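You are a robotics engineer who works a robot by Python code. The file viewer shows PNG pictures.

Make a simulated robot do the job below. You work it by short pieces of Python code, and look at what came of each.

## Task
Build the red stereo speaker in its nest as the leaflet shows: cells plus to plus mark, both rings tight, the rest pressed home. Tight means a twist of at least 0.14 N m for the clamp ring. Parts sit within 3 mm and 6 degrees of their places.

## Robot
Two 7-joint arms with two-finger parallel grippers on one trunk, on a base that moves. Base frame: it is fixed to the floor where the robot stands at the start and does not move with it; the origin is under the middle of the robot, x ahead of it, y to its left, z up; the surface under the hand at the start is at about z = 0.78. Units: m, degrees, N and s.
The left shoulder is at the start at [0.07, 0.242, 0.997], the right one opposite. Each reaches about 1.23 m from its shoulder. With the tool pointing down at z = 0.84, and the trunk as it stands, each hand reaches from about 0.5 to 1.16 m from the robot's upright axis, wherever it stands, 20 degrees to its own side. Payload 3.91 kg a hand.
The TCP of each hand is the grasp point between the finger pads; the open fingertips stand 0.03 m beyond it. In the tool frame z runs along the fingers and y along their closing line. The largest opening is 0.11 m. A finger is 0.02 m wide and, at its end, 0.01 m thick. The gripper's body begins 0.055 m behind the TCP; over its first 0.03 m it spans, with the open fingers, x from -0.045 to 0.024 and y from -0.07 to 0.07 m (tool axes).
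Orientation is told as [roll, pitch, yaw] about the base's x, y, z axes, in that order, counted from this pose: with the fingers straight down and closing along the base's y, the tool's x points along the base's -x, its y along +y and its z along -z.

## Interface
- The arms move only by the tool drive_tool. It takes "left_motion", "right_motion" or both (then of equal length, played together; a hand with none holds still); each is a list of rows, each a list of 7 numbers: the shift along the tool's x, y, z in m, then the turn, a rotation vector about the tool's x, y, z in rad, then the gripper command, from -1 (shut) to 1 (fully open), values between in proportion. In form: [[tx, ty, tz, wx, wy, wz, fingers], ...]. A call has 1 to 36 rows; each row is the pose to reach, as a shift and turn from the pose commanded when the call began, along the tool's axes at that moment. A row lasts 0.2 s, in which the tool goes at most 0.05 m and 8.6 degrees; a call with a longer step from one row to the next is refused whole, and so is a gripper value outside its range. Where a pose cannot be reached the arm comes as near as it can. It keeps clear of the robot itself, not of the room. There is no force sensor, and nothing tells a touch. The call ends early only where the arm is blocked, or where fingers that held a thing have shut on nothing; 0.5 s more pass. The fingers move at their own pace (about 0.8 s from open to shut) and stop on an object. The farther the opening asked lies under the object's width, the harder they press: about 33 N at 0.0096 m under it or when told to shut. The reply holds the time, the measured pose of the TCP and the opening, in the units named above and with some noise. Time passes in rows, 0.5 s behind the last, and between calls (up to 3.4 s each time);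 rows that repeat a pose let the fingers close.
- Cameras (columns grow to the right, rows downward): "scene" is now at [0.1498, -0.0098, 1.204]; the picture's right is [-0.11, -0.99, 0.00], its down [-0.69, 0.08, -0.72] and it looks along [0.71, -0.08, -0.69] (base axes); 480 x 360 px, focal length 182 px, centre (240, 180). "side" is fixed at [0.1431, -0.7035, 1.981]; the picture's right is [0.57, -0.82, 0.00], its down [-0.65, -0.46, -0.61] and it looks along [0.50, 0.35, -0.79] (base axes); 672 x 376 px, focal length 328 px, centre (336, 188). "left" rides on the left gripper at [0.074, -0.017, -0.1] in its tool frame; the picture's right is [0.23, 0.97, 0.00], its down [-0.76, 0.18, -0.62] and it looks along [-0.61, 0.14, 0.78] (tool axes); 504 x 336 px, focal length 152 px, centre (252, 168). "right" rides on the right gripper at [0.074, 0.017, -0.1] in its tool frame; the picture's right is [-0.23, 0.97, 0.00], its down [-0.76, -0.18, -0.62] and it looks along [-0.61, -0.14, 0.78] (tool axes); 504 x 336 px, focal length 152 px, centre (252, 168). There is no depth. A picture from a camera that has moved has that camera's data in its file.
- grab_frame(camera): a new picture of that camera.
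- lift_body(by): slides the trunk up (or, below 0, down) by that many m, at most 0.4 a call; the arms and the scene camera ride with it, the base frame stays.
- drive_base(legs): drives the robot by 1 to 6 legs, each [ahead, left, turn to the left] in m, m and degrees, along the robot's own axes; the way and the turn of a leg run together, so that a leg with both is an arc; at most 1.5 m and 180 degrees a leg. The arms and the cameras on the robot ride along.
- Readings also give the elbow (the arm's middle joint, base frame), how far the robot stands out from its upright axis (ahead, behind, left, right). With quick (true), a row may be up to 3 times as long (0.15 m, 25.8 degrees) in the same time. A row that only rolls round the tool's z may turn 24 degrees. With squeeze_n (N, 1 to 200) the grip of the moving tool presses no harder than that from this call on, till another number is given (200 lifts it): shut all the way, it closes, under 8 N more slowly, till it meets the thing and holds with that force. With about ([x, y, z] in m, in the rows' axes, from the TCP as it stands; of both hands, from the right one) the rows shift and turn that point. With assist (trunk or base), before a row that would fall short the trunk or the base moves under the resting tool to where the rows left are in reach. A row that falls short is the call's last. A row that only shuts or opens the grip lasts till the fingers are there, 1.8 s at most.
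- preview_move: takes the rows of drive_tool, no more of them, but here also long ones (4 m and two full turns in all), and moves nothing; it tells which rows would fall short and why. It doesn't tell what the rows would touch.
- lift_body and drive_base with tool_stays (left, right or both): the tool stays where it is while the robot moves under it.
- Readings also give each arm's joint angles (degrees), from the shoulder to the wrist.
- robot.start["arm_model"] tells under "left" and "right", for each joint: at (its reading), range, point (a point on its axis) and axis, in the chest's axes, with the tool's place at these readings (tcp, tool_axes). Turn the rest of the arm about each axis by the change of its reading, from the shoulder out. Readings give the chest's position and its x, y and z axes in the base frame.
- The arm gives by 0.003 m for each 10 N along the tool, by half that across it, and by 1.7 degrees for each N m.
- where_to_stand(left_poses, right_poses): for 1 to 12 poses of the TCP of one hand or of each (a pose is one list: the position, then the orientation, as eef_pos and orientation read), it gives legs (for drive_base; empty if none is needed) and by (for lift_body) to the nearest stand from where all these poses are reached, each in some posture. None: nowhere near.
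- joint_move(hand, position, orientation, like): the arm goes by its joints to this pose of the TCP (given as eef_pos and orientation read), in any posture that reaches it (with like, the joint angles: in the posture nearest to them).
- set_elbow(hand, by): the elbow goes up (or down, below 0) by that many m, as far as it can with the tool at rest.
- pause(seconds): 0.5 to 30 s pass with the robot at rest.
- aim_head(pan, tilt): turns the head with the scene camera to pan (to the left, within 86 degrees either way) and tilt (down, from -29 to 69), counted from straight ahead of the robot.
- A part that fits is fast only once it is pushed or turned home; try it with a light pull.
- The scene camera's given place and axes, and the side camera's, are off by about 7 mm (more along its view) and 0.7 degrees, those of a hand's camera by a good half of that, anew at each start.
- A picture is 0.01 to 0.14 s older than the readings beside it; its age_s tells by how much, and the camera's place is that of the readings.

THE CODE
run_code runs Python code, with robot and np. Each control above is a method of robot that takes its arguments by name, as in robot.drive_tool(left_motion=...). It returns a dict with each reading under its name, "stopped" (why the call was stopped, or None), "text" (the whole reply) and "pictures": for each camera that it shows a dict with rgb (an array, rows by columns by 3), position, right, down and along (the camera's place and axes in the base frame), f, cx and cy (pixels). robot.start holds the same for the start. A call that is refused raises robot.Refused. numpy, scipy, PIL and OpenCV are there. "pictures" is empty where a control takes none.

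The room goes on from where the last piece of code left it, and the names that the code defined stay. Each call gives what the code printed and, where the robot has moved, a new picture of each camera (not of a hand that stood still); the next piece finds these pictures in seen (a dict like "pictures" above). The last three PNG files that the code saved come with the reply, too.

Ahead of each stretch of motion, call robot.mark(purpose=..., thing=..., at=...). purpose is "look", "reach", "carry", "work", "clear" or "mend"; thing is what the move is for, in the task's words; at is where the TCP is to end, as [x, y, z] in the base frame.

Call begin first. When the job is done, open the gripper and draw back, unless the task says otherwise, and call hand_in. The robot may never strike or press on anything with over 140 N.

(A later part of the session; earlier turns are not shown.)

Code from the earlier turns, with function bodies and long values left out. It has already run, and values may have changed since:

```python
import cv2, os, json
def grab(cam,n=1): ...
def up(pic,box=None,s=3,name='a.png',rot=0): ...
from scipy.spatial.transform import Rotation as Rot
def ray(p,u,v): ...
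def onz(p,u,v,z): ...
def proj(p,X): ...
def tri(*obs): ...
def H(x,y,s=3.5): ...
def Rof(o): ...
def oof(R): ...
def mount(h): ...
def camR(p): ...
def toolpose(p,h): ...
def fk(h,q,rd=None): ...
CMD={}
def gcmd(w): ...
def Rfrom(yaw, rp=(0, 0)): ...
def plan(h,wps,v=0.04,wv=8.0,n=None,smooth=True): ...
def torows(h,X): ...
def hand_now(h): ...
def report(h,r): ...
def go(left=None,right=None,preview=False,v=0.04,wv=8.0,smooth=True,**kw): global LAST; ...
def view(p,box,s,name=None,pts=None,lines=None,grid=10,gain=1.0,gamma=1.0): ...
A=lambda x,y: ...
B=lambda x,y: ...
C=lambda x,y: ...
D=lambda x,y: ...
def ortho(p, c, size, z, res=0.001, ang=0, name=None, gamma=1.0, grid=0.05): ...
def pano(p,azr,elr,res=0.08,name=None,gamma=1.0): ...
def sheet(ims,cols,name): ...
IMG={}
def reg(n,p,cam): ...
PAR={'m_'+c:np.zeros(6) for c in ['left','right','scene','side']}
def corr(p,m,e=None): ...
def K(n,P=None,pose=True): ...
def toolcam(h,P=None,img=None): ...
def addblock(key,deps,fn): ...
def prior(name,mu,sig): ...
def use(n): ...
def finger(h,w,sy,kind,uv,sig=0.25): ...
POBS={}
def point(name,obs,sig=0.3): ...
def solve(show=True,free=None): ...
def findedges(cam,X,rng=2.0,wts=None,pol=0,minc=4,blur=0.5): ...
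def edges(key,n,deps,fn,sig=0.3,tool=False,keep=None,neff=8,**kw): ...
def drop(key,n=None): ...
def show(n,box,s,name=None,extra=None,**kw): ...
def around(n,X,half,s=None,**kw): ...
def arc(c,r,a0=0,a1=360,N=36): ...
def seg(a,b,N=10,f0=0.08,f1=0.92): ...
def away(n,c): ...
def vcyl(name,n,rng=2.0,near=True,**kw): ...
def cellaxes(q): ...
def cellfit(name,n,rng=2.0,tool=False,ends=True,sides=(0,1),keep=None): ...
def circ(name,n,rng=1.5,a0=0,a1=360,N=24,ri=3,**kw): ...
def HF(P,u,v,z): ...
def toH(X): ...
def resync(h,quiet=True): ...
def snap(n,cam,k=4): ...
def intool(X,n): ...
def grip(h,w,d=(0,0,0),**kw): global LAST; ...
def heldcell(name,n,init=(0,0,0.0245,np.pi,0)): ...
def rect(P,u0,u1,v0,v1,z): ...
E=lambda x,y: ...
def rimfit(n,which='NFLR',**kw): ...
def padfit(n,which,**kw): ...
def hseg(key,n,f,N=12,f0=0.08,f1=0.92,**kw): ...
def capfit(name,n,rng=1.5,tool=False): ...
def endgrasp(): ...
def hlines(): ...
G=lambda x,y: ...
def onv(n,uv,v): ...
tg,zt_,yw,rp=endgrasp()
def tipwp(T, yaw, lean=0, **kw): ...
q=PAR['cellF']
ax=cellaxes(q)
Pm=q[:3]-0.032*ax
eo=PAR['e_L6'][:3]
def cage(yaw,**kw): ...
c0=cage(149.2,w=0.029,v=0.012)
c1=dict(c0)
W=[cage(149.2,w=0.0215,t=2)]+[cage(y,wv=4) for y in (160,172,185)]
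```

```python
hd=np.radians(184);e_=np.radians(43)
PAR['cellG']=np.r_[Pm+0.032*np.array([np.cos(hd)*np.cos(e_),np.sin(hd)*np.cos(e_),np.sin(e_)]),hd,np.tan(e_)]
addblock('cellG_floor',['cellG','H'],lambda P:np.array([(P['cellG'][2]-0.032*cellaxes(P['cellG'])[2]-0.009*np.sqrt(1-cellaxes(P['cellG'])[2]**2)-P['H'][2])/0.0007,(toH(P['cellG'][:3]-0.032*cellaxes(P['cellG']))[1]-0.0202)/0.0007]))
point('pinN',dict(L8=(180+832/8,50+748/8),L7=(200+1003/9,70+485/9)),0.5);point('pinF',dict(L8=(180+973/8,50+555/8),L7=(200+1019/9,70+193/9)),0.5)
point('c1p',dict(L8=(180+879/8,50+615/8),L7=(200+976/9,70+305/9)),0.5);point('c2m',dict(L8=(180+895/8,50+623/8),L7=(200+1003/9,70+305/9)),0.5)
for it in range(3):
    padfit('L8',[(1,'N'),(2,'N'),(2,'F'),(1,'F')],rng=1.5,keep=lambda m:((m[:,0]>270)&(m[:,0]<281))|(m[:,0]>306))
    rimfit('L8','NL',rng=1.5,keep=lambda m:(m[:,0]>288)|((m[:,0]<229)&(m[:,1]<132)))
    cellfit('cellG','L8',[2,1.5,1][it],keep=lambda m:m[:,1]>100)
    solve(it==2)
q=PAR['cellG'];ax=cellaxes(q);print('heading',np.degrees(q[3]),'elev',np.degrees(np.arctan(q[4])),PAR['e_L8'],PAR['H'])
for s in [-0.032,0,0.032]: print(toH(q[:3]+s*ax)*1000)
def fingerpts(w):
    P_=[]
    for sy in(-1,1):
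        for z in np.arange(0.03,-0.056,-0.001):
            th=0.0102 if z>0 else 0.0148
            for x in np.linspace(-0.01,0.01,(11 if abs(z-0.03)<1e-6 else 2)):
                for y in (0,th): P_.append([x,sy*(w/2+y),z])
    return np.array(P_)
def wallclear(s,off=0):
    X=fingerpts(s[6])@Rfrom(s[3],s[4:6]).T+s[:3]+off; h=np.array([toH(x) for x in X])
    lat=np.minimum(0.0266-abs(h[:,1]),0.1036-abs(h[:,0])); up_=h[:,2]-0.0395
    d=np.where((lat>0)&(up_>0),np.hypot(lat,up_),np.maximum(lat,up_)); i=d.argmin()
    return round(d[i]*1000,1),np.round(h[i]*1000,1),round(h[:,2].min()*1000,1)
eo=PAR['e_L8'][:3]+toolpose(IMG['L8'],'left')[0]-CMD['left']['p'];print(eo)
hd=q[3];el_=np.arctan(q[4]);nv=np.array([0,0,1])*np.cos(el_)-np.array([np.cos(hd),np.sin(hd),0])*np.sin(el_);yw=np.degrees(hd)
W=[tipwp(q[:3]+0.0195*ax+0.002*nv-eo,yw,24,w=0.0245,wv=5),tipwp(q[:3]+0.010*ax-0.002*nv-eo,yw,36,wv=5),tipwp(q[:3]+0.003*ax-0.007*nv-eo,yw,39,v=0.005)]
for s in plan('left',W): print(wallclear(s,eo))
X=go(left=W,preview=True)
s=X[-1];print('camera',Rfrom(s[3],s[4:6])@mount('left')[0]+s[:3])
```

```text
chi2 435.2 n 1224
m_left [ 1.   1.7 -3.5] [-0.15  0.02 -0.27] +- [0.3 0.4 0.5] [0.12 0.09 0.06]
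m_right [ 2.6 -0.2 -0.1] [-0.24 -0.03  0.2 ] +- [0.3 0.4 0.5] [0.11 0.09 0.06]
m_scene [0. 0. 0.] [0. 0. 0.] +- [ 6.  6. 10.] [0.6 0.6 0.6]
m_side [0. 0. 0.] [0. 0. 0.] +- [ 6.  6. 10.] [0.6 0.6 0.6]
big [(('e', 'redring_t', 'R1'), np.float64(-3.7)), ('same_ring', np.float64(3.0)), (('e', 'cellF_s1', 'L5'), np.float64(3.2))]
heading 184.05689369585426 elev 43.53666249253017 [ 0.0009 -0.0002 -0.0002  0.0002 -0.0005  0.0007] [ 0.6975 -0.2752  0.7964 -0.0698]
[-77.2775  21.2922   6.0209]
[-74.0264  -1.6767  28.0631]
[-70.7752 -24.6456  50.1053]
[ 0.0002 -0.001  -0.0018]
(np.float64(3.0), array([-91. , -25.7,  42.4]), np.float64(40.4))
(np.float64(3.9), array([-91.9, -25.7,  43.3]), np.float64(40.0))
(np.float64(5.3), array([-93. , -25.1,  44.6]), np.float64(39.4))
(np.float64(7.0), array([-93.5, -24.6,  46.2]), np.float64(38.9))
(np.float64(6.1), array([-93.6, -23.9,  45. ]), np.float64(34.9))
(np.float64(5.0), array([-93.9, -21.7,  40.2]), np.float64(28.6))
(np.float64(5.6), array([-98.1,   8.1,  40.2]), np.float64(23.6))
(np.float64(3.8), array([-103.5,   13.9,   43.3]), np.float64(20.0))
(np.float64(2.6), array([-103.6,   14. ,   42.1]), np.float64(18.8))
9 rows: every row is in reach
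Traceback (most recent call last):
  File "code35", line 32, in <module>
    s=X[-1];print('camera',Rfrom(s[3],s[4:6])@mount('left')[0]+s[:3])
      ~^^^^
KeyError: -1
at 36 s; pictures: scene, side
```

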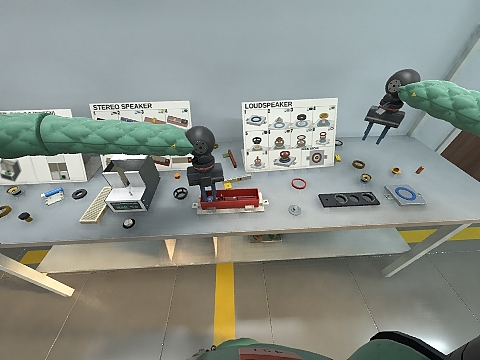

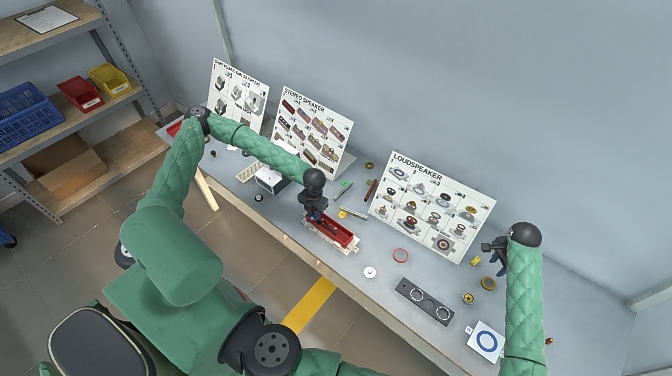

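```python
W[-1]=tipwp(q[:3]+0.003*ax-0.007*nv-eo,yw,41.5,v=0.005)
cl=[wallclear(s,eo) for s in plan('left',W)];print(cl[-2:]); assert min(c[0] for c in cl)>1.9
robot.mark(purpose='mend',thing='fallen cell',at=W[-1]['p'].tolist())
r=go(left=W)
snap('L9','left',4)
show('L9',[180,70,340,200],8,'a.png',extra=[(np.array([q[:3]-0.0325*ax,q[:3]+0.0325*ax]),2),(rect(PAR,-0.1052,0.1052,-0.0282,0.0282,0.0393),1)])
print(intool(q,'L9'))
```

```text
[(np.float64(2.7), array([-103.6,   14.5,   42.2]), np.float64(19.6)), (np.float64(1.4), array([-103.7,   14.7,   40.9]), np.float64(18.4))]
Traceback (most recent call last):
  File "code36", line 3, in <module>
    cl=[wallclear(s,eo) for s in plan('left',W)];print(cl[-2:]); assert min(c[0] for c in cl)>1.9
                                                                        ^^^^^^^^^^^^^^^^^^^^^^^^^
AssertionError
at 36 s; pictures: none, as the robot has not moved
```

```python
W[-1]=tipwp(q[:3]+0.003*ax-0.007*nv-eo+[0,-0.0017,0],yw,41.0,v=0.005)
cl=[wallclear(s,eo) for s in plan('left',W)];print(cl[-2:]); assert min(c[0] for c in cl)>1.9
robot.mark(purpose='mend',thing='fallen cell',at=W[-1]['p'].tolist())
r=go(left=W)
snap('L9','left',4)
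show('L9',[180,70,340,200],8,'a.png',extra=[(np.array([q[:3]-0.0325*ax,q[:3]+0.0325*ax]),2),(rect(PAR,-0.1052,0.1052,-0.0282,0.0282,0.0393),1)])
print(intool(q,'L9'))
```

```text
[(np.float64(3.2), array([-102.2,   14.5,   42.4]), np.float64(19.6)), (np.float64(2.3), array([-101.9,   14.7,   41.1]), np.float64(18.5))]
left tcp [ 0.7135 -0.2008  0.8465] err mm [-0.   0.3  0.7] read err [1.5 0.7 0.1] rot err [ 0.14 -0.06  0.2 ] yaw 184.1 w 0.0241 
   q [87.6, 33.3, -100.6, 104.3, -56.0, 90.5, 72.2] elbow [0.6419, 0.2639, 1.0951] t 37.8
[ 0.0051 -0.0004  0.0248]
at 38 s; pictures: scene, left, side, a.png
```

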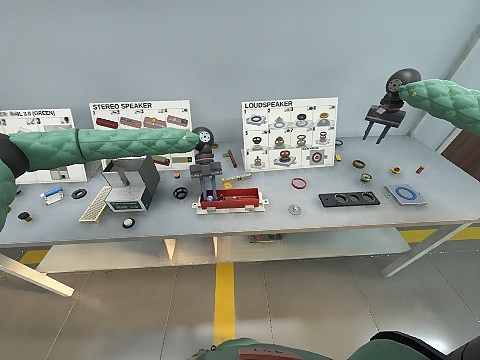

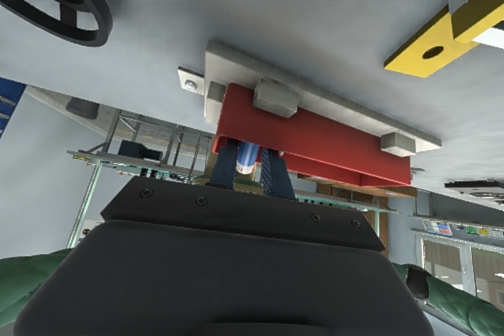

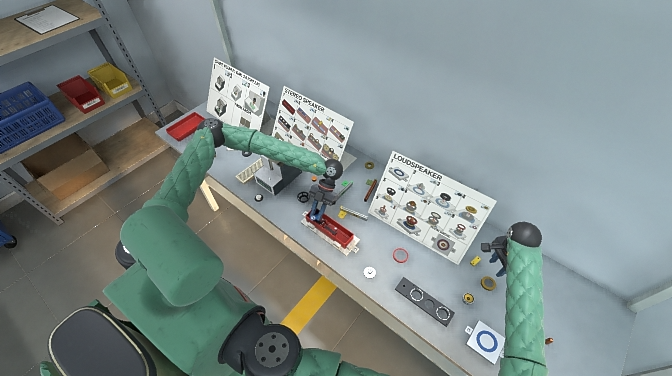

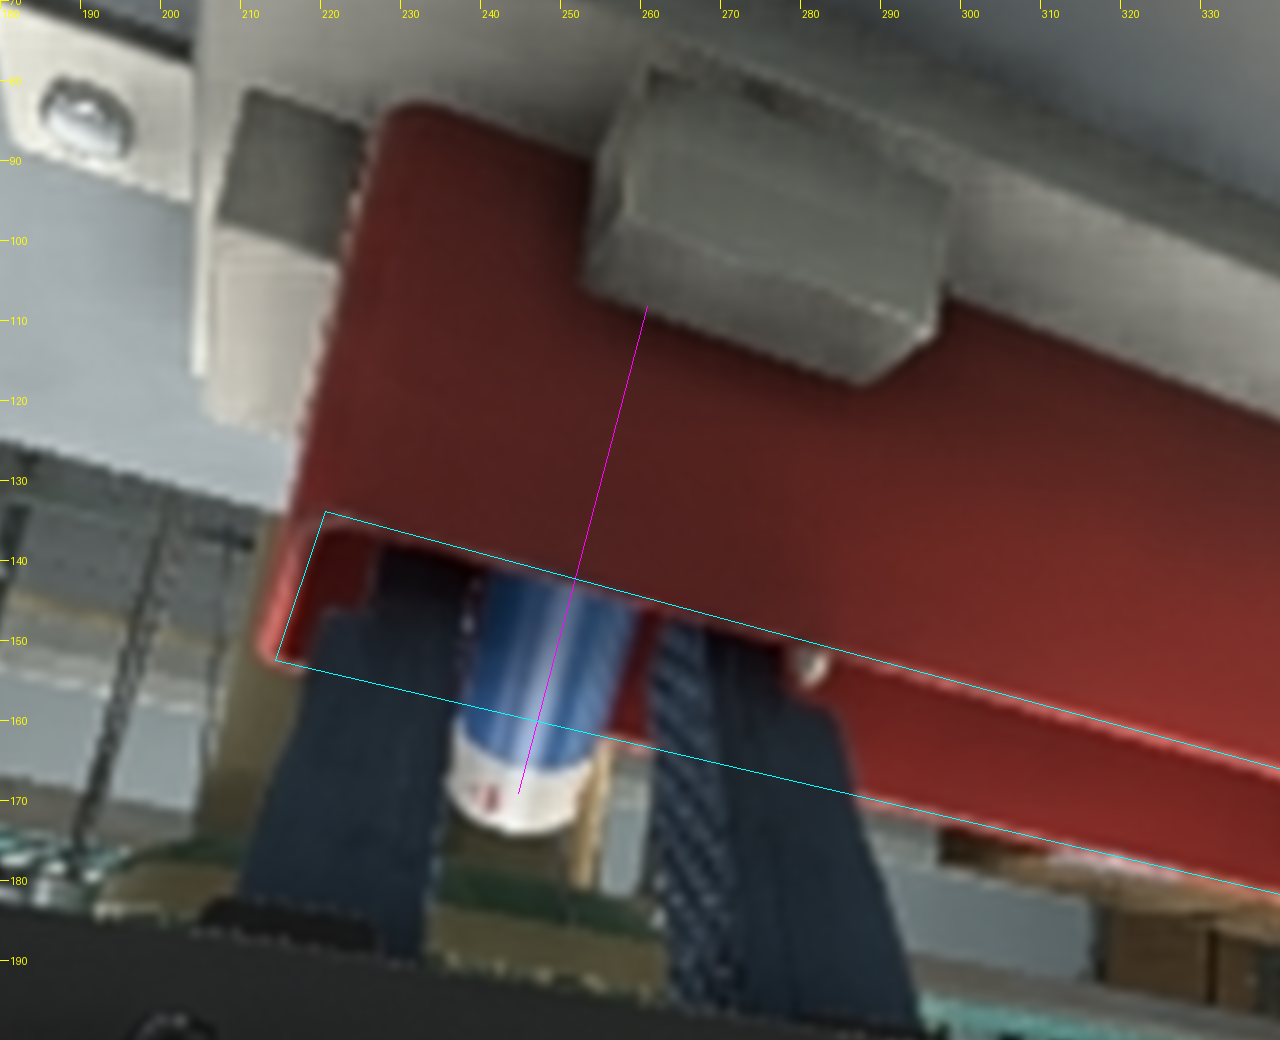

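```python
Rc=CMD['left']['R']
r=grip('left',0,Rc@np.array([0.0012,-0.0005,0.0018]),squeeze_n=26)
assert 0.014<r['left_width']<0.02
bay1=HF(PAR,PAR['Hd'][3],0,0.010); bay2=HF(PAR,PAR['Hd'][4],0,0.010)
T0=CMD['left']['p']+0.03*Rc[:,2]
W=[tipwp(T0+[-0.005,0,0.018],yw,41,v=0.012),tipwp(T0+[-0.005,-0.003,0.046],yw+8,32,v=0.015),tipwp(bay1+[0,0,0.052],235,9),tipwp(bay1+[0,-0.003,0.040],265.5,-2)]
robot.mark(purpose='carry',thing='first cell',at=(bay1+[0,0,0.023]).tolist())
go(left=W,preview=True)
r=go(left=W,wv=7)
snap('L10','left',6)
show('L10',[190,30,320,200],8,'a.png',extra=hlines())
```

```text
left tcp [ 0.7137 -0.2007  0.8434] err mm [ 0.5 -0.1 -0.2] read err [ 1.2 -0.1  0. ] rot err [-0.1   0.15  0.11] yaw 184.1 w 0.0167 
   q [87.4, 33.4, -100.6, 104.2, -55.9, 90.4, 71.8] elbow [0.638, 0.2652, 1.0949] t 38.4
17 rows: every row is in reach
left tcp [ 0.7029 -0.2119  0.8758] err mm [ 0.7 -0.5 -0.5] read err [ 0.4 -1.6 -0.4] rot err [ 0.2   0.08 -0.06] yaw 265.5 w 0.0166 
   q [103.0, 32.7, -110.4, 122.2, -88.3, 75.0, 173.0] elbow [0.6324, 0.2606, 1.2159] t 42.4
at 42 s; pictures: scene, left, side, a.png
```

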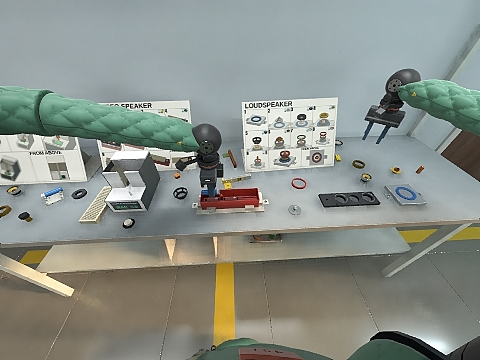

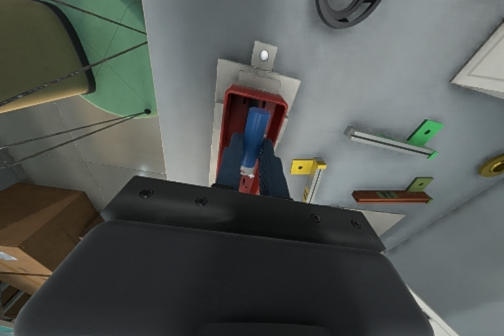

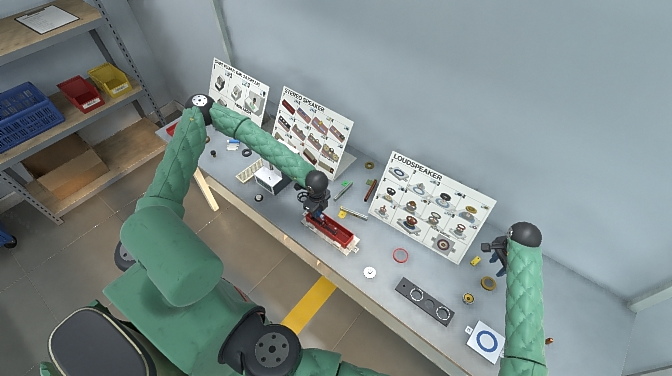

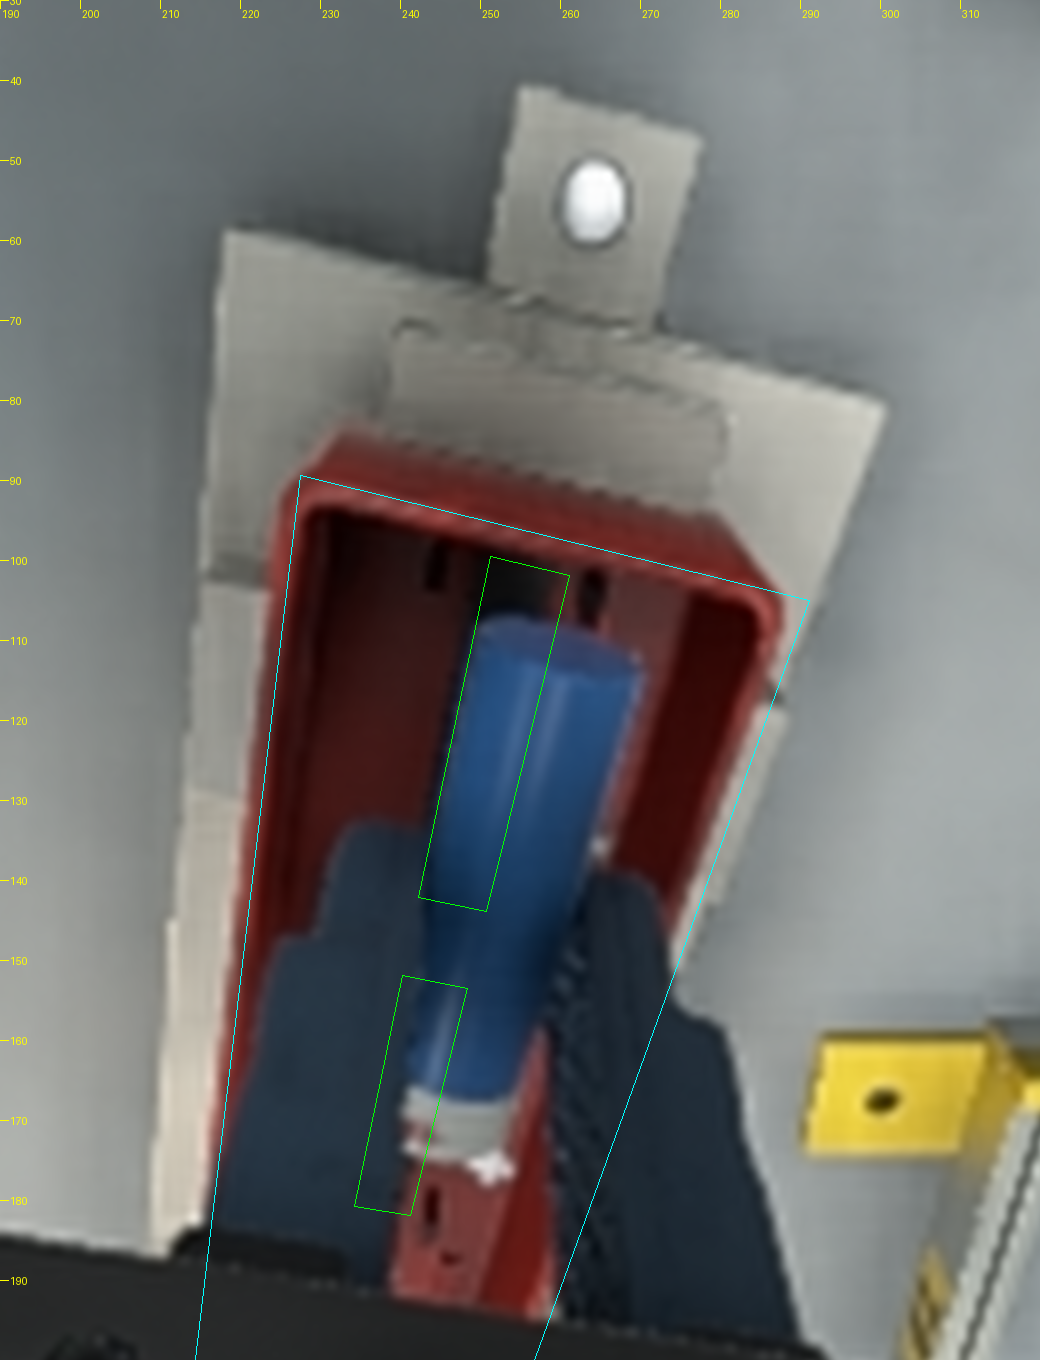

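```python
RHO=0.0015
def rimfit(n,which='NFLR',inner=False,span=None,**kw):
    o=K(n)['position']
    for w in which:
        def fn(P,w=w):
            d=P['Hd'];a,b=d[0]-RHO,d[1]-RHO
            p0,p1=dict(N=((-a,-b),(a,-b)),F=((a,b),(-a,b)),L=((-a,b),(-a,-b)),R=((a,-b),(a,b)))[w]
            A_,B_=HF(P,*p0,d[2]),HF(P,*p1,d[2]); nn=np.cross(B_-A_,o-A_);nn/=np.linalg.norm(nn)
            if inner: nn=-nn
            return seg(A_+RHO*nn,B_+RHO*nn,24 if w in 'NF' else 8,*((0.03,0.97) if w in 'NF' else (0.12,0.88)))
        if inner: edges('H_rimi'+w,n,['H','Hd'],fn,wts=(1,0,0),pol=-1,sig=0.6,**kw)
        else: edges('H_rim'+w,n,['H','Hd'],fn,wts=(1,-0.5,-0.5),pol=1,**kw)
F8=lambda x,y:(180+x/8,50+y/8);F10=lambda x,y:(190+x/8,30+y/8)
point('nestFL',dict(L5=(170+975/7,10+103/7),L6=G(273,295),L10=F10(887,405),r1=C(1403,196)),0.4)
point('tabLF',dict(L6=G(259,473),L7=(200+45/9,70+320/9),L8=F8(110,104),L10=F10(704,136)),0.4)
point('tabLN',dict(L6=G(301,566),L7=(200+120/9,70+478/9),L8=F8(89,286),L10=F10(518,83)),0.4)
point('nestNL',dict(L10=F10(225,228),R1=B(1655,27)),0.4)
point('ytab',dict(L10=F10(882,1101)),0.4);point('ytabc',dict(L10=F10(803,1156),L5=(170+882/7,10+948/7)),0.4);point('ytabd',dict(L10=F10(821,1040),L5=(170+902/7,10+824/7)),0.4)
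point('plus2',dict(L10=F10(491,1167)),0.4)
for it in range(2):
    rimfit('R1',rng=1.2); rimfit('r1','FR',rng=1.2); rimfit('L5','NFL',rng=1.2,keep=lambda m:((m[:,1]>58)&(m[:,1]<183)&(m[:,0]<230))|((m[:,0]>250)&(m[:,1]<148)))
    rimfit('L6','NL',rng=2,keep=lambda m:(m[:,0]>262)|(m[:,0]<240)); rimfit('L6','F',inner=True,rng=1.5,keep=lambda m:(m[:,0]<298)|((m[:,0]>314)&(m[:,0]<368)))
    rimfit('L8','NR',rng=1.5,keep=lambda m:(m[:,0]>288)|(m[:,0]<226)); drop('H_rimL','L8')
    rimfit('L10','NF',rng=1.5 if it else 3,keep=lambda m:((m[:,0]<230)&(m[:,1]<180))|((m[:,0]>250)&(m[:,1]<146))); rimfit('L10','L',inner=True,rng=2)
    solve(it==1)
print(PAR['H'],PAR['Hd']*1000)
for n in IMG:
    if 'e_'+n in PAR: print(n,np.round(PAR['e_'+n][:3]*1000,1),np.round(np.degrees(PAR['e_'+n][3:]),2))
heldcell('hA2','L10',(0.0039,0,0.0232,np.pi,-np.radians(2.5)))
show('L10',[205,75,300,185],10,'a.png')
```

```text
chi2 495.9 n 1335
m_left [ 0.8  1.3 -3.8] [-0.29  0.07 -0.29] +- [0.2 0.4 0.4] [0.1  0.08 0.06]
m_right [ 2.5 -0.2 -0.3] [-0.24  0.    0.19] +- [0.3 0.4 0.5] [0.11 0.09 0.06]
m_scene [0. 0. 0.] [0. 0. 0.] +- [ 6.  6. 10.] [0.6 0.6 0.6]
m_side [0. 0. 0.] [0. 0. 0.] +- [ 6.  6. 10.] [0.6 0.6 0.6]
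big [(('e', 'redring_t', 'R1'), np.float64(-3.7)), ('same_ring', np.float64(3.1)), (('e', 'cellF_s1', 'L5'), np.float64(3.2))]
[ 0.697  -0.2751  0.7957 -0.0688] [106.9424  29.798   37.7086 -68.2738   2.4739  27.64     5.8153]
l0 [-0.7 -0.5  0. ] [-0.03  0.03 -0.01]
l1 [-0.5 -0.6  0.6] [-0.01  0.02 -0.02]
L2 [ 1.   0.3 -0.4] [-0.03 -0.03 -0.01]
r0 [-0.5  0.7 -0.1] [ 0.04  0.02 -0.05]
r1 [-1.6  0.9 -0.1] [-0.07 -0.01  0.03]
R1 [-0.5  0.2  0.5] [0.04 0.06 0.03]
R2 [-0.4 -0.1 -0.3] [-0.01  0.01 -0.02]
L3 [ 0.2  0.7 -0.1] [ 0.06 -0.01  0.01]
L5 [ 0.7 -0.2 -0.8] [-0.02  0.03  0.02]
L6 [ 0.1 -0.6 -0.3] [0.04 0.   0.09]
L7 [-0.   0.1  0.9] [ 0.    0.01 -0.02]
L8 [1.2 0.1 0.6] [-0.07 -0.02  0.01]
L10 [ 1.1 -1.  -0.6] [-0.03  0.01  0.02]
hA2 [ 3.9382 -0.6729 23.1465] [179.5538  -1.7569]
at 42 s; pictures: a.png
```

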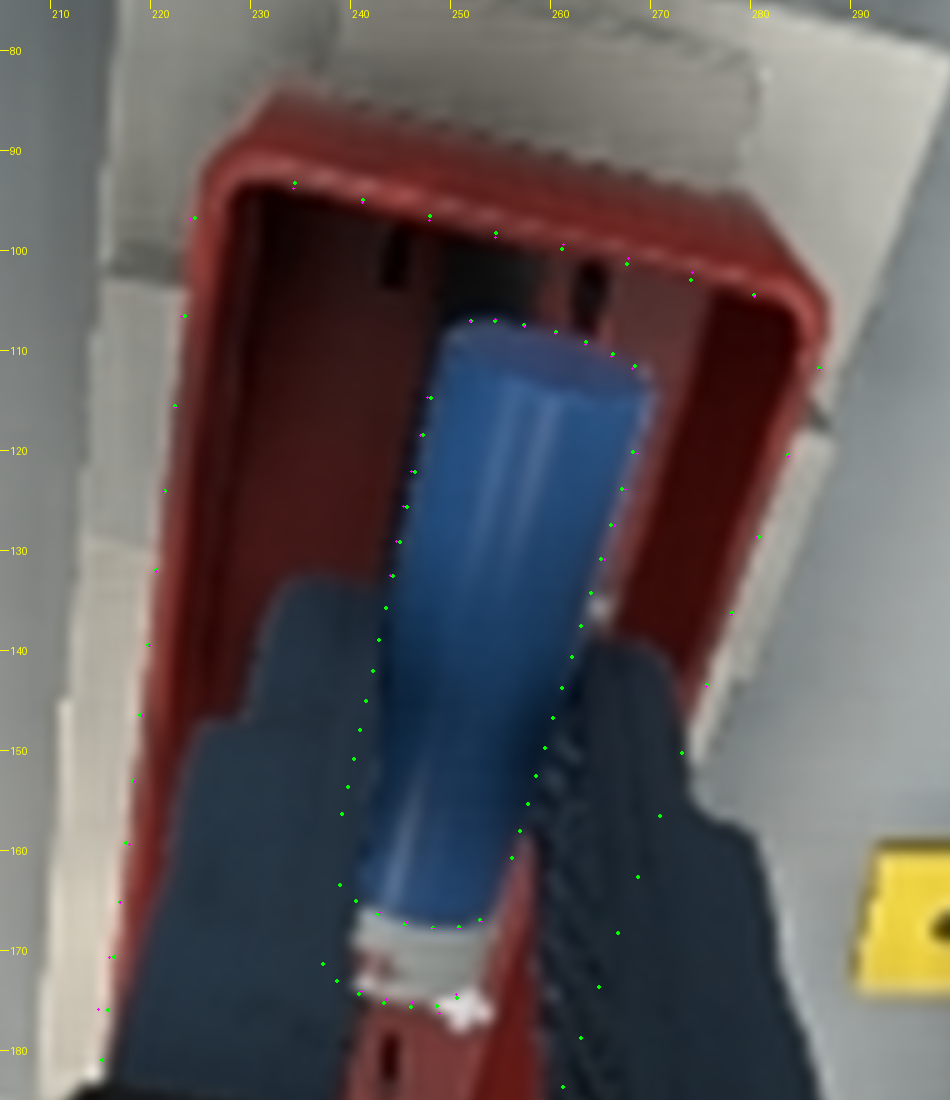

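```python
def true_tool(n):
    h=IMG[n]['cam'];t,R=toolpose(IMG[n],h);e=PAR.get('e_'+n,np.zeros(6));Q=Rot.from_rotvec(e[3:]).as_matrix();c=np.array(IMG[n]['position'])
    return c+e[:3]+Q@(t-c),Q@R
def intool(X,n):
    t,R=true_tool(n);return (np.asarray(X)[:3]-t)@R
def cell_in_H(name,n):
    t,R=true_tool(n);c=t+R@PAR[name][:3];a=toH(c+R@cellaxes(PAR[name]))-toH(c)
    print('cell centre H',toH(c)*1000,'yaw err',np.degrees(np.arctan2(a[1],a[0])),'plus end up',np.degrees(np.arcsin(a[2])));return c,a
c,a=cell_in_H('hA2','L10')
bay1=HF(PAR,PAR['Hd'][3]-0.0002,0,0.010); bay2=HF(PAR,PAR['Hd'][4]-0.0002,0,0.010)
d=bay1+[0,0,0.0185]-c;print(d)
r=go(left=[dict(d=[d[0],d[1],-0.003],yaw=265.8,t=1),dict(d=[0,0,d[2]+0.003],v=0.01)])
snap('L11','left',6)
def track(n,names,ref=None,sig=0.4,half=5,srch=3.5,mincc=0.8):
    """find landmarks in picture n by matching a patch warped (level plane) from an earlier picture"""
    out={}
    for nm in names:
        X=PAR[nm];k=K(n);u=proj(k,X)
        if not(half+4<u[0]<500-half and half+4<u[1]<330-half): continue
        dv=lambda m:(K(m)['position']-X)/np.linalg.norm(K(m)['position']-X)
        rf=ref if ref in POBS[nm] else max([m for m in POBS[nm] if m!=n],key=lambda m:dv(m)@dv(n))
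        kr=K(rf);g=np.arange(-half,half+.01,0.25);U,V=np.meshgrid(g+u[0],g+u[1])
        Dv=k['along']+(U[...,None]-k['cx'])/k['f']*k['right']+(V[...,None]-k['cy'])/k['f']*k['down']
        Xw=k['position']+Dv*((X[2]-k['position'][2])/Dv[...,2:]);w=proj(kr,Xw)+(np.array(POBS[nm][rf])-proj(kr,X))-0.5
        T=cv2.remap(kr['rgbf'].astype(np.float32),w[...,0].astype(np.float32),w[...,1].astype(np.float32),cv2.INTER_CUBIC)
        g=np.arange(-half-srch,half+srch+.01,0.25);U,V=np.meshgrid(g+u[0]-.5,g+u[1]-.5)
        I=cv2.remap(k['rgbf'].astype(np.float32),U.astype(np.float32),V.astype(np.float32),cv2.INTER_CUBIC)
        cc=cv2.matchTemplate(I,T,cv2.TM_CCOEFF_NORMED);j,i=np.unravel_index(cc.argmax(),cc.shape)
        if cc.max()<mincc or min(i,j)==0 or max(i,j)==len(cc)-1: print('  no match',nm,round(float(cc.max()),2));continue
        pk=lambda a,b,c:0.5*(a-c)/(a-2*b+c)
        dd=np.array([i+pk(*cc[j,i-1:i+2]),j+pk(*cc[j-1:j+2,i])])*0.25-srch
        point(nm,{n:tuple(u+dd)},sig);out[nm]=np.round(dd,1).tolist()
    print('tracked',out)
track('L11',['nestFL','tabLF','tabLN','nestNL','ytab','ytabc','ytabd'],'L10');solve(False,free=['e_L11'])
for it in range(2):
    rimfit('L11','NF',rng=1.5,keep=lambda m:((m[:,0]<230)&(m[:,1]<165))|((m[:,0]>250)&(m[:,1]<155))); rimfit('L11','L',inner=True,rng=1.5,keep=lambda m:(m[:,0]<246)|(m[:,0]>272))
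    solve(False,free=['e_L11'])
print(PAR['e_L11']); c,a=cell_in_H('hA2','L11')
show('L11',[195,45,320,195],8,'a.png',gamma=0.8)
```

```text
cell centre H [-67.266    2.0756  56.6221] yaw err -0.14901466824078544 plus end up -0.4097860599914369
[-0.002   0.0013 -0.0281]
left tcp [ 0.7005 -0.2102  0.8476] err mm [ 0.3 -0.2 -0.6] read err [ 0.7 -0.4 -0.9] rot err [0.06 0.08 0.24] yaw 265.8 w 0.0166 
   q [114.5, 26.0, -126.8, 122.1, -83.8, 59.4, 173.4] elbow [0.6315, 0.2064, 1.3076] t 43.9
tracked {'nestFL': [-0.6, -1.7], 'tabLF': [-0.3, -2.1], 'tabLN': [-0.9, -1.1], 'nestNL': [-1.1, -2.3], 'ytab': [-0.5, -0.6], 'ytabc': [-0.2, -0.2], 'ytabd': [-0.7, -0.5]}
[ 0.0012 -0.0011 -0.0002 -0.0003  0.0003  0.0006]
cell centre H [-68.7098  -0.3331  28.7229] yaw err 0.46075970990848936 plus end up -0.2819237311203905
at 44 s; pictures: scene, left, side, a.png
```

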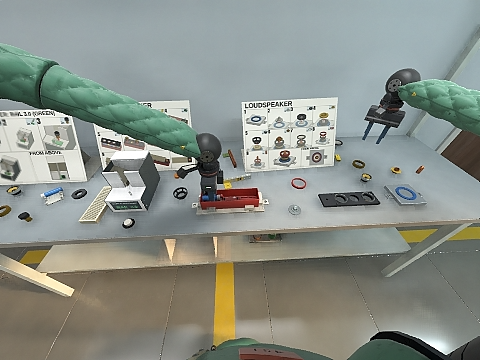

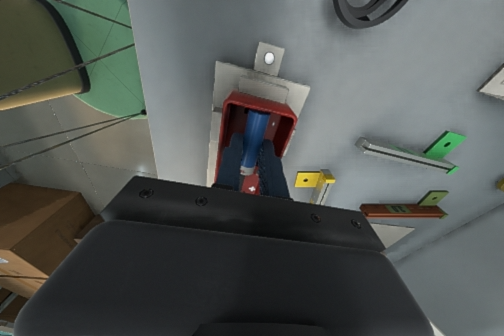

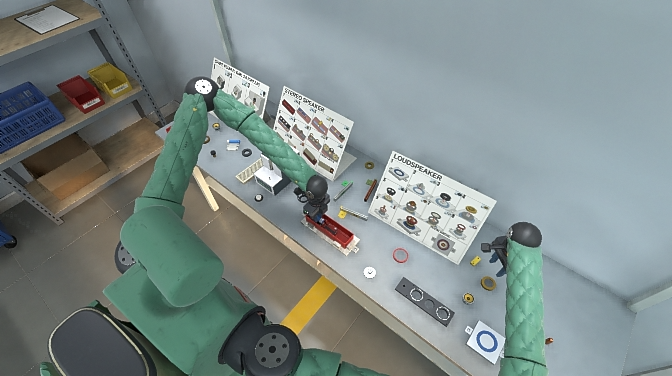

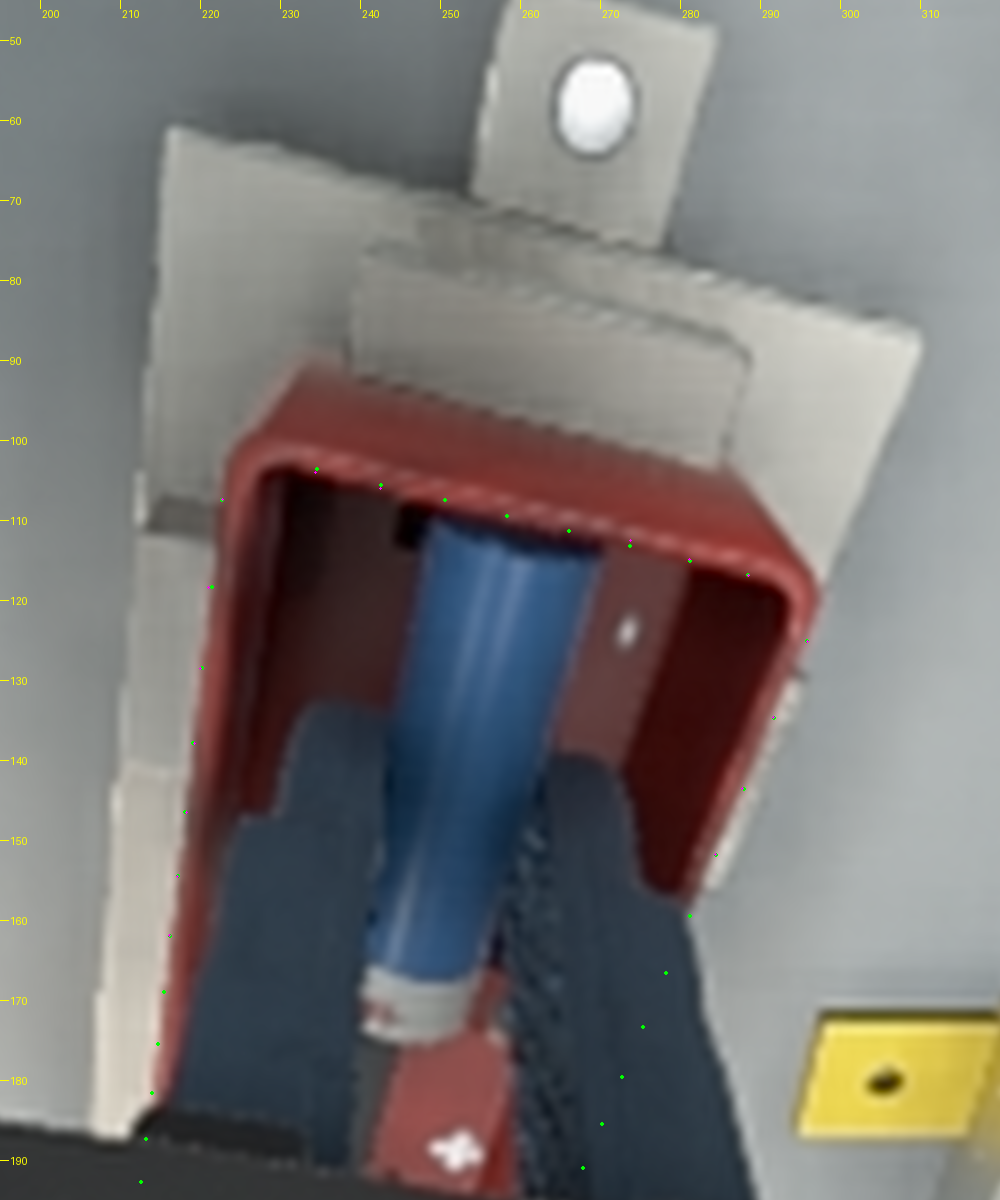

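```python
robot.mark(purpose='work',thing='first cell: press home',at=(CMD['left']['p']+[0,0,-0.019]).tolist())
r=go(left=[dict(d=[0.0003,-0.0002,-0.002],yaw=265.35,t=1),dict(d=[0,0,-0.0195],v=0.004)])
def locate(n,names,ref,rim=None,**kw):
    track(n,names,ref,**kw);use(n);solve(False,free=['e_'+n])
    if rim:
        for it in range(2): rim(n);solve(False,free=['e_'+n])
    t,R=true_tool(n);h=IMG[n]['cam'];print('e',np.round(PAR['e_'+n][:3]*1000,1),'true-cmd',np.round((t-CMD[h]['p'])*1000,1),'tcp H',np.round(toH(t)*1000,1))
LM=['nestFL','tabLF','tabLN','nestNL','ytab','ytabc','ytabd']
rimL=lambda n:rimfit(n,'NF',rng=1.5,keep=lambda m:((m[:,0]<230)&(m[:,1]<160))|((m[:,0]>250)&(m[:,1]<155)))
snap('L12','left',4);locate('L12',LM,'L11',rimL);cell_in_H('hA2','L12')
show('L12',[195,45,320,195],8,'a.png',gamma=0.8)
```

```text
left tcp [ 0.7017 -0.2104  0.83  ] err mm [ 1.2 -0.2  3.3] read err [ 1.5 -0.8  2.2] rot err [0.34 0.07 0.25] yaw 265.4 w 0.0166 
   q [115.9, 23.3, -130.8, 121.5, -83.4, 55.2, 173.2] elbow [0.6357, 0.1866, 1.3218] t 45.5
  no match nestNL 0.99
tracked {'nestFL': [0.5, -2.3], 'tabLF': [0.8, -2.5], 'tabLN': [-0.2, -2.5], 'ytab': [0.2, -1.1], 'ytabc': [0.7, -0.9], 'ytabd': [0.0, -0.9]}
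e [ 0.1 -1.4  0.1] true-cmd [ 1.2 -1.7  3.5] tcp H [-63.4   0.4  34.5]
cell centre H [-68.241   -0.2953  11.5803] yaw err -0.04973105060206771 plus end up -0.540210416596764
at 46 s; pictures: scene, left, side, a.png
```

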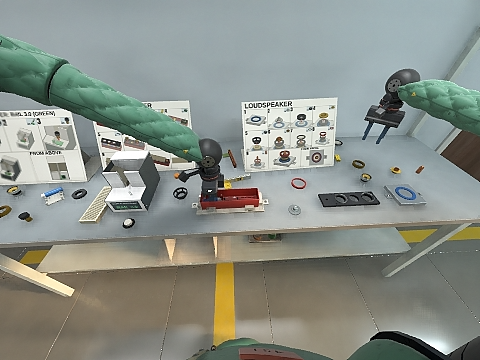

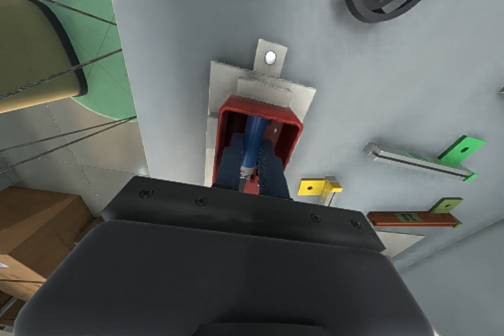

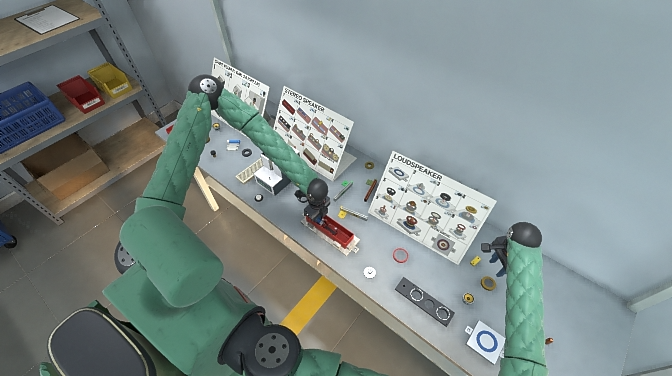

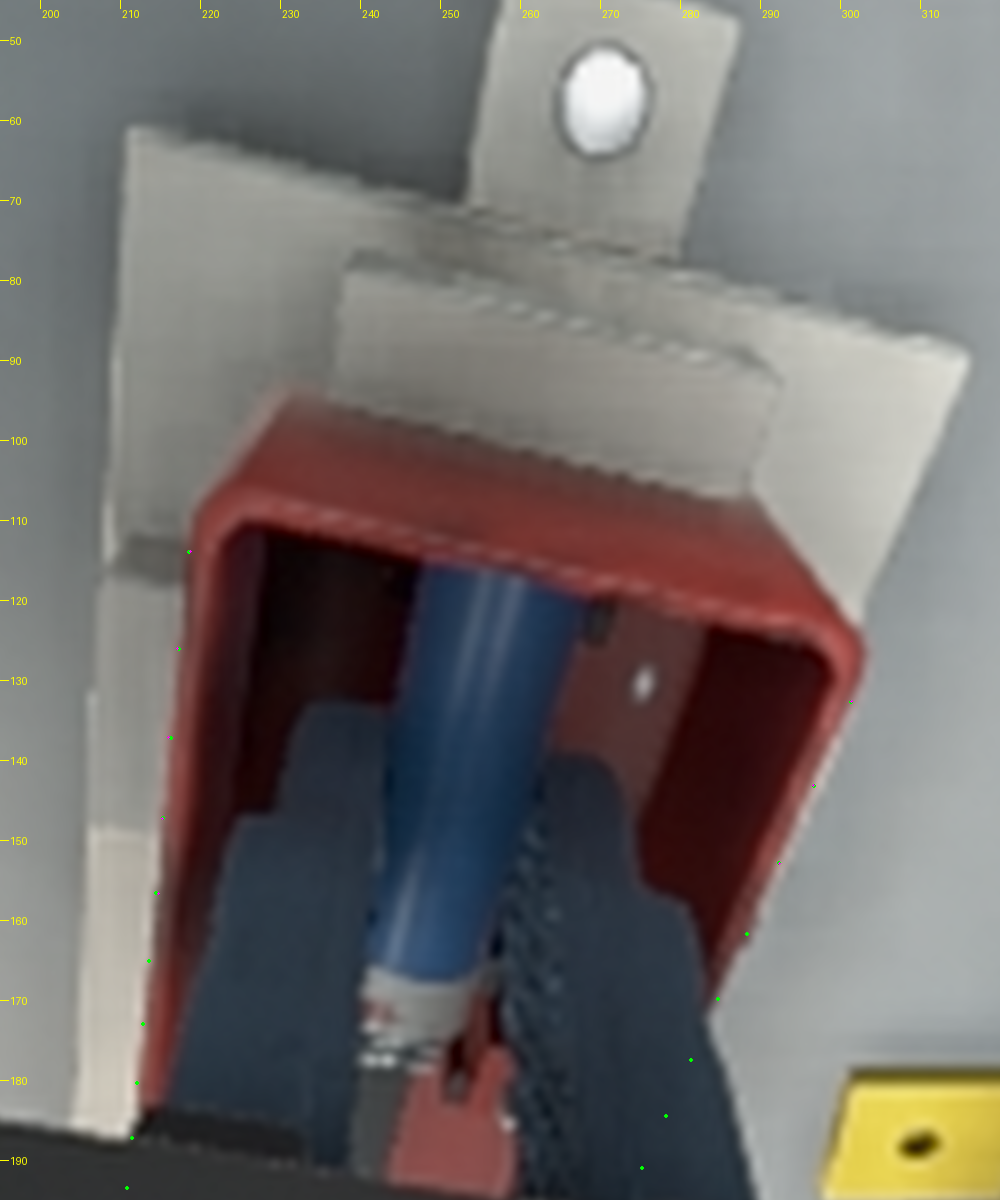

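```python
r=go(left=[dict(d=[0,0,-0.005],v=0.002)])
snap('L13','left',4);locate('L13',LM,'L11',rimL,srch=4.5);cell_in_H('hA2','L13')
sheet([show(n,[220,140,280,195],12,gamma=0.8) for n in ['L12','L13']],2,'a.png')
```

```text
left tcp [ 0.7015 -0.2117  0.8284] err mm [ 1.  -1.5  6.7] read err [ 3.2 -0.9  6.1] rot err [0.17 0.18 0.11] yaw 265.4 w 0.0167 
   q [116.5, 22.6, -132.0, 121.4, -82.9, 53.7, 172.9] elbow [0.6364, 0.1773, 1.3258] t 46.5
tracked {'nestFL': [-0.4, -0.5], 'tabLF': [0.1, -0.8], 'tabLN': [-1.0, -0.0], 'nestNL': [-0.8, -0.8], 'ytab': [-0.4, -0.1], 'ytabc': [0.3, -0.3], 'ytabd': [-0.7, -0.1]}
e [ 0.1 -0.2 -0.4] true-cmd [ 1.2 -1.7  6.3] tcp H [-63.3   0.4  32.4]
cell centre H [-68.1093  -0.2617   9.3688] yaw err -0.17992142154227386 plus end up -0.38534216342792077
at 46 s; pictures: scene, side, a.png
```

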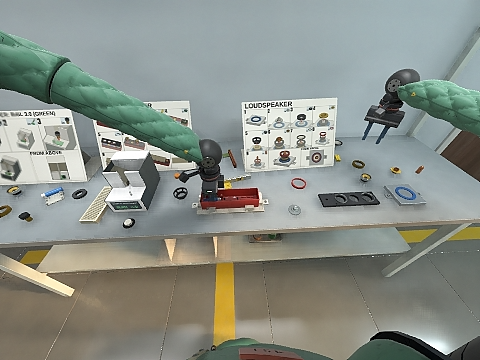

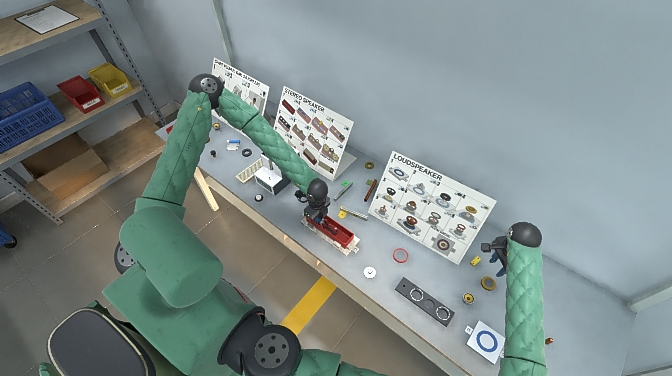

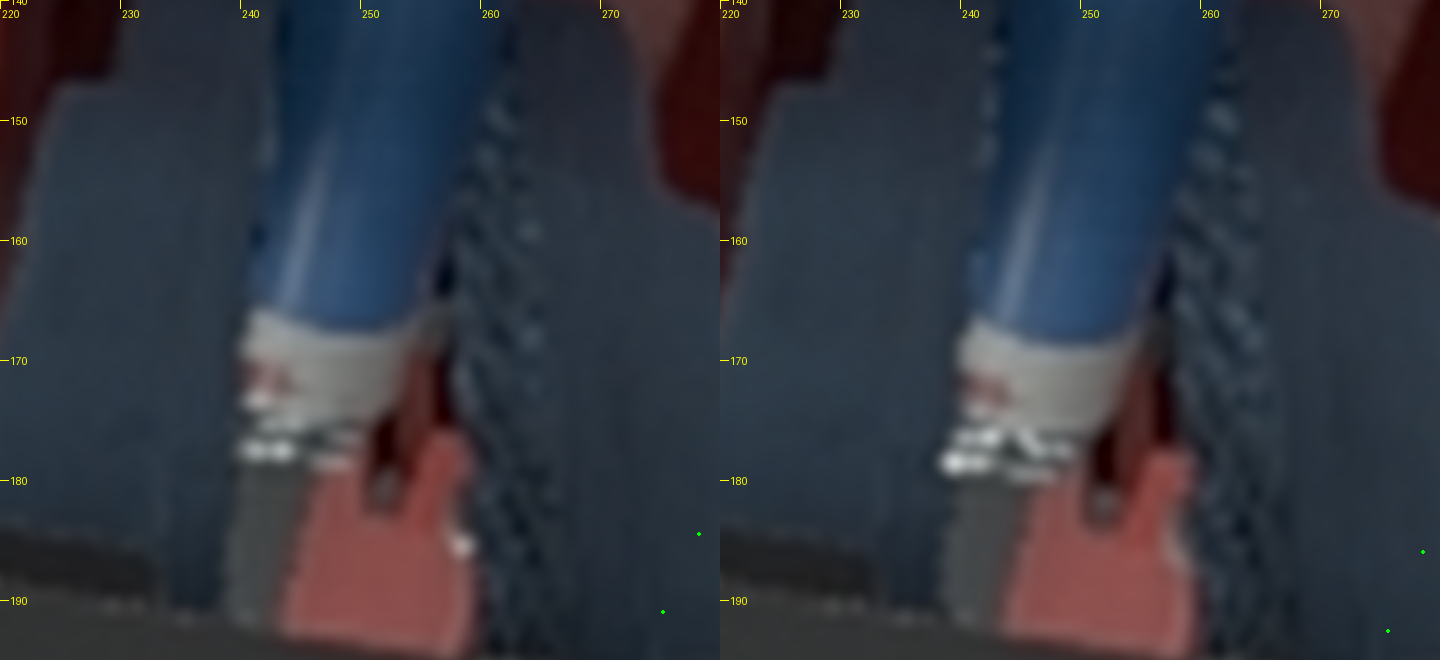

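```python
robot.mark(purpose='work',thing='first cell: light pull',at=(CMD['left']['p']+[0,0,0.009]).tolist())
r=go(left=[dict(d=[0,0,0.0092],v=0.004)])
snap('L14','left',4);locate('L14',LM,'L11',None,srch=4.5)
def shift(n1,n2,box):
    x0,y0,x1,y1=box;m=4;s=5
    a=np.array(view(IMG[n1],box,s,grid=0)).astype(np.float32);b=np.array(view(IMG[n2],(x0-m,y0-m,x1+m,y1+m),s,grid=0)).astype(np.float32)
    cc=cv2.matchTemplate(b,a,cv2.TM_CCOEFF_NORMED);j,i=np.unravel_index(cc.argmax(),cc.shape)
    if min(i,j)==0 or i==cc.shape[1]-1 or j==cc.shape[0]-1: return 'far',i/s-m,j/s-m
    pk=lambda a,b,c:0.5*(a-c)/(a-2*b+c)
    return round(float((i+pk(*cc[j,i-1:i+2]))/s-m),2),round(float((j+pk(*cc[j-1:j+2,i]))/s-m),2),round(float(cc.max()),2)
for a,b in [('L11','L12'),('L12','L13'),('L13','L14')]:
    print(a,b,'cell',shift(a,b,(242,163,252,172)),'minus mark',shift(a,b,(272,127,279,135)),'rim',shift(a,b,(216,104,232,118)),'nest',shift(a,b,(260,48,280,68)))
sheet([show(n,[210,95,310,195],8,gamma=0.8) for n in ['L13','L14']],2,'a.png')
```

```text
left tcp [ 0.7011 -0.2098  0.8308] err mm [ 0.6  0.4 -0.1] read err [ 1.1 -1.  -1.6] rot err [0.38 0.09 0.16] yaw 265.4 w 0.0166 
   q [116.8, 22.7, -131.9, 121.6, -82.7, 54.1, 172.9] elbow [0.6334, 0.18, 1.329] t 47.4
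tracked {'nestFL': [-0.5, -1.9], 'tabLF': [-0.7, -2.9], 'tabLN': [-1.6, -2.1], 'nestNL': [-1.5, -3.4], 'ytab': [-0.5, -0.8], 'ytabc': [0.3, -1.0], 'ytabd': [-0.8, -0.7]}
e [ 1.1 -1.4 -0.1] true-cmd [ 1.8 -1.1 -0.2] tcp H [-64.    0.9  35.1]
L11 L12 cell (-0.11, -0.0, 0.98) minus mark ('far', np.float64(4.0), np.float64(4.0)) rim ('far', np.float64(-3.6), np.float64(4.0)) nest (1.05, -0.84, 0.94)
L12 L13 cell (-0.14, 1.06, 0.99) minus mark (0.15, 0.86, 0.99) rim (-0.9, 0.99, 0.99) nest (-0.07, -0.48, 0.98)
L13 L14 cell (-0.03, 0.21, 0.99) minus mark (-0.22, -0.36, 1.0) rim (1.17, 0.88, 0.99) nest (-0.93, 1.45, 0.98)
at 47 s; pictures: scene, side, a.png
```

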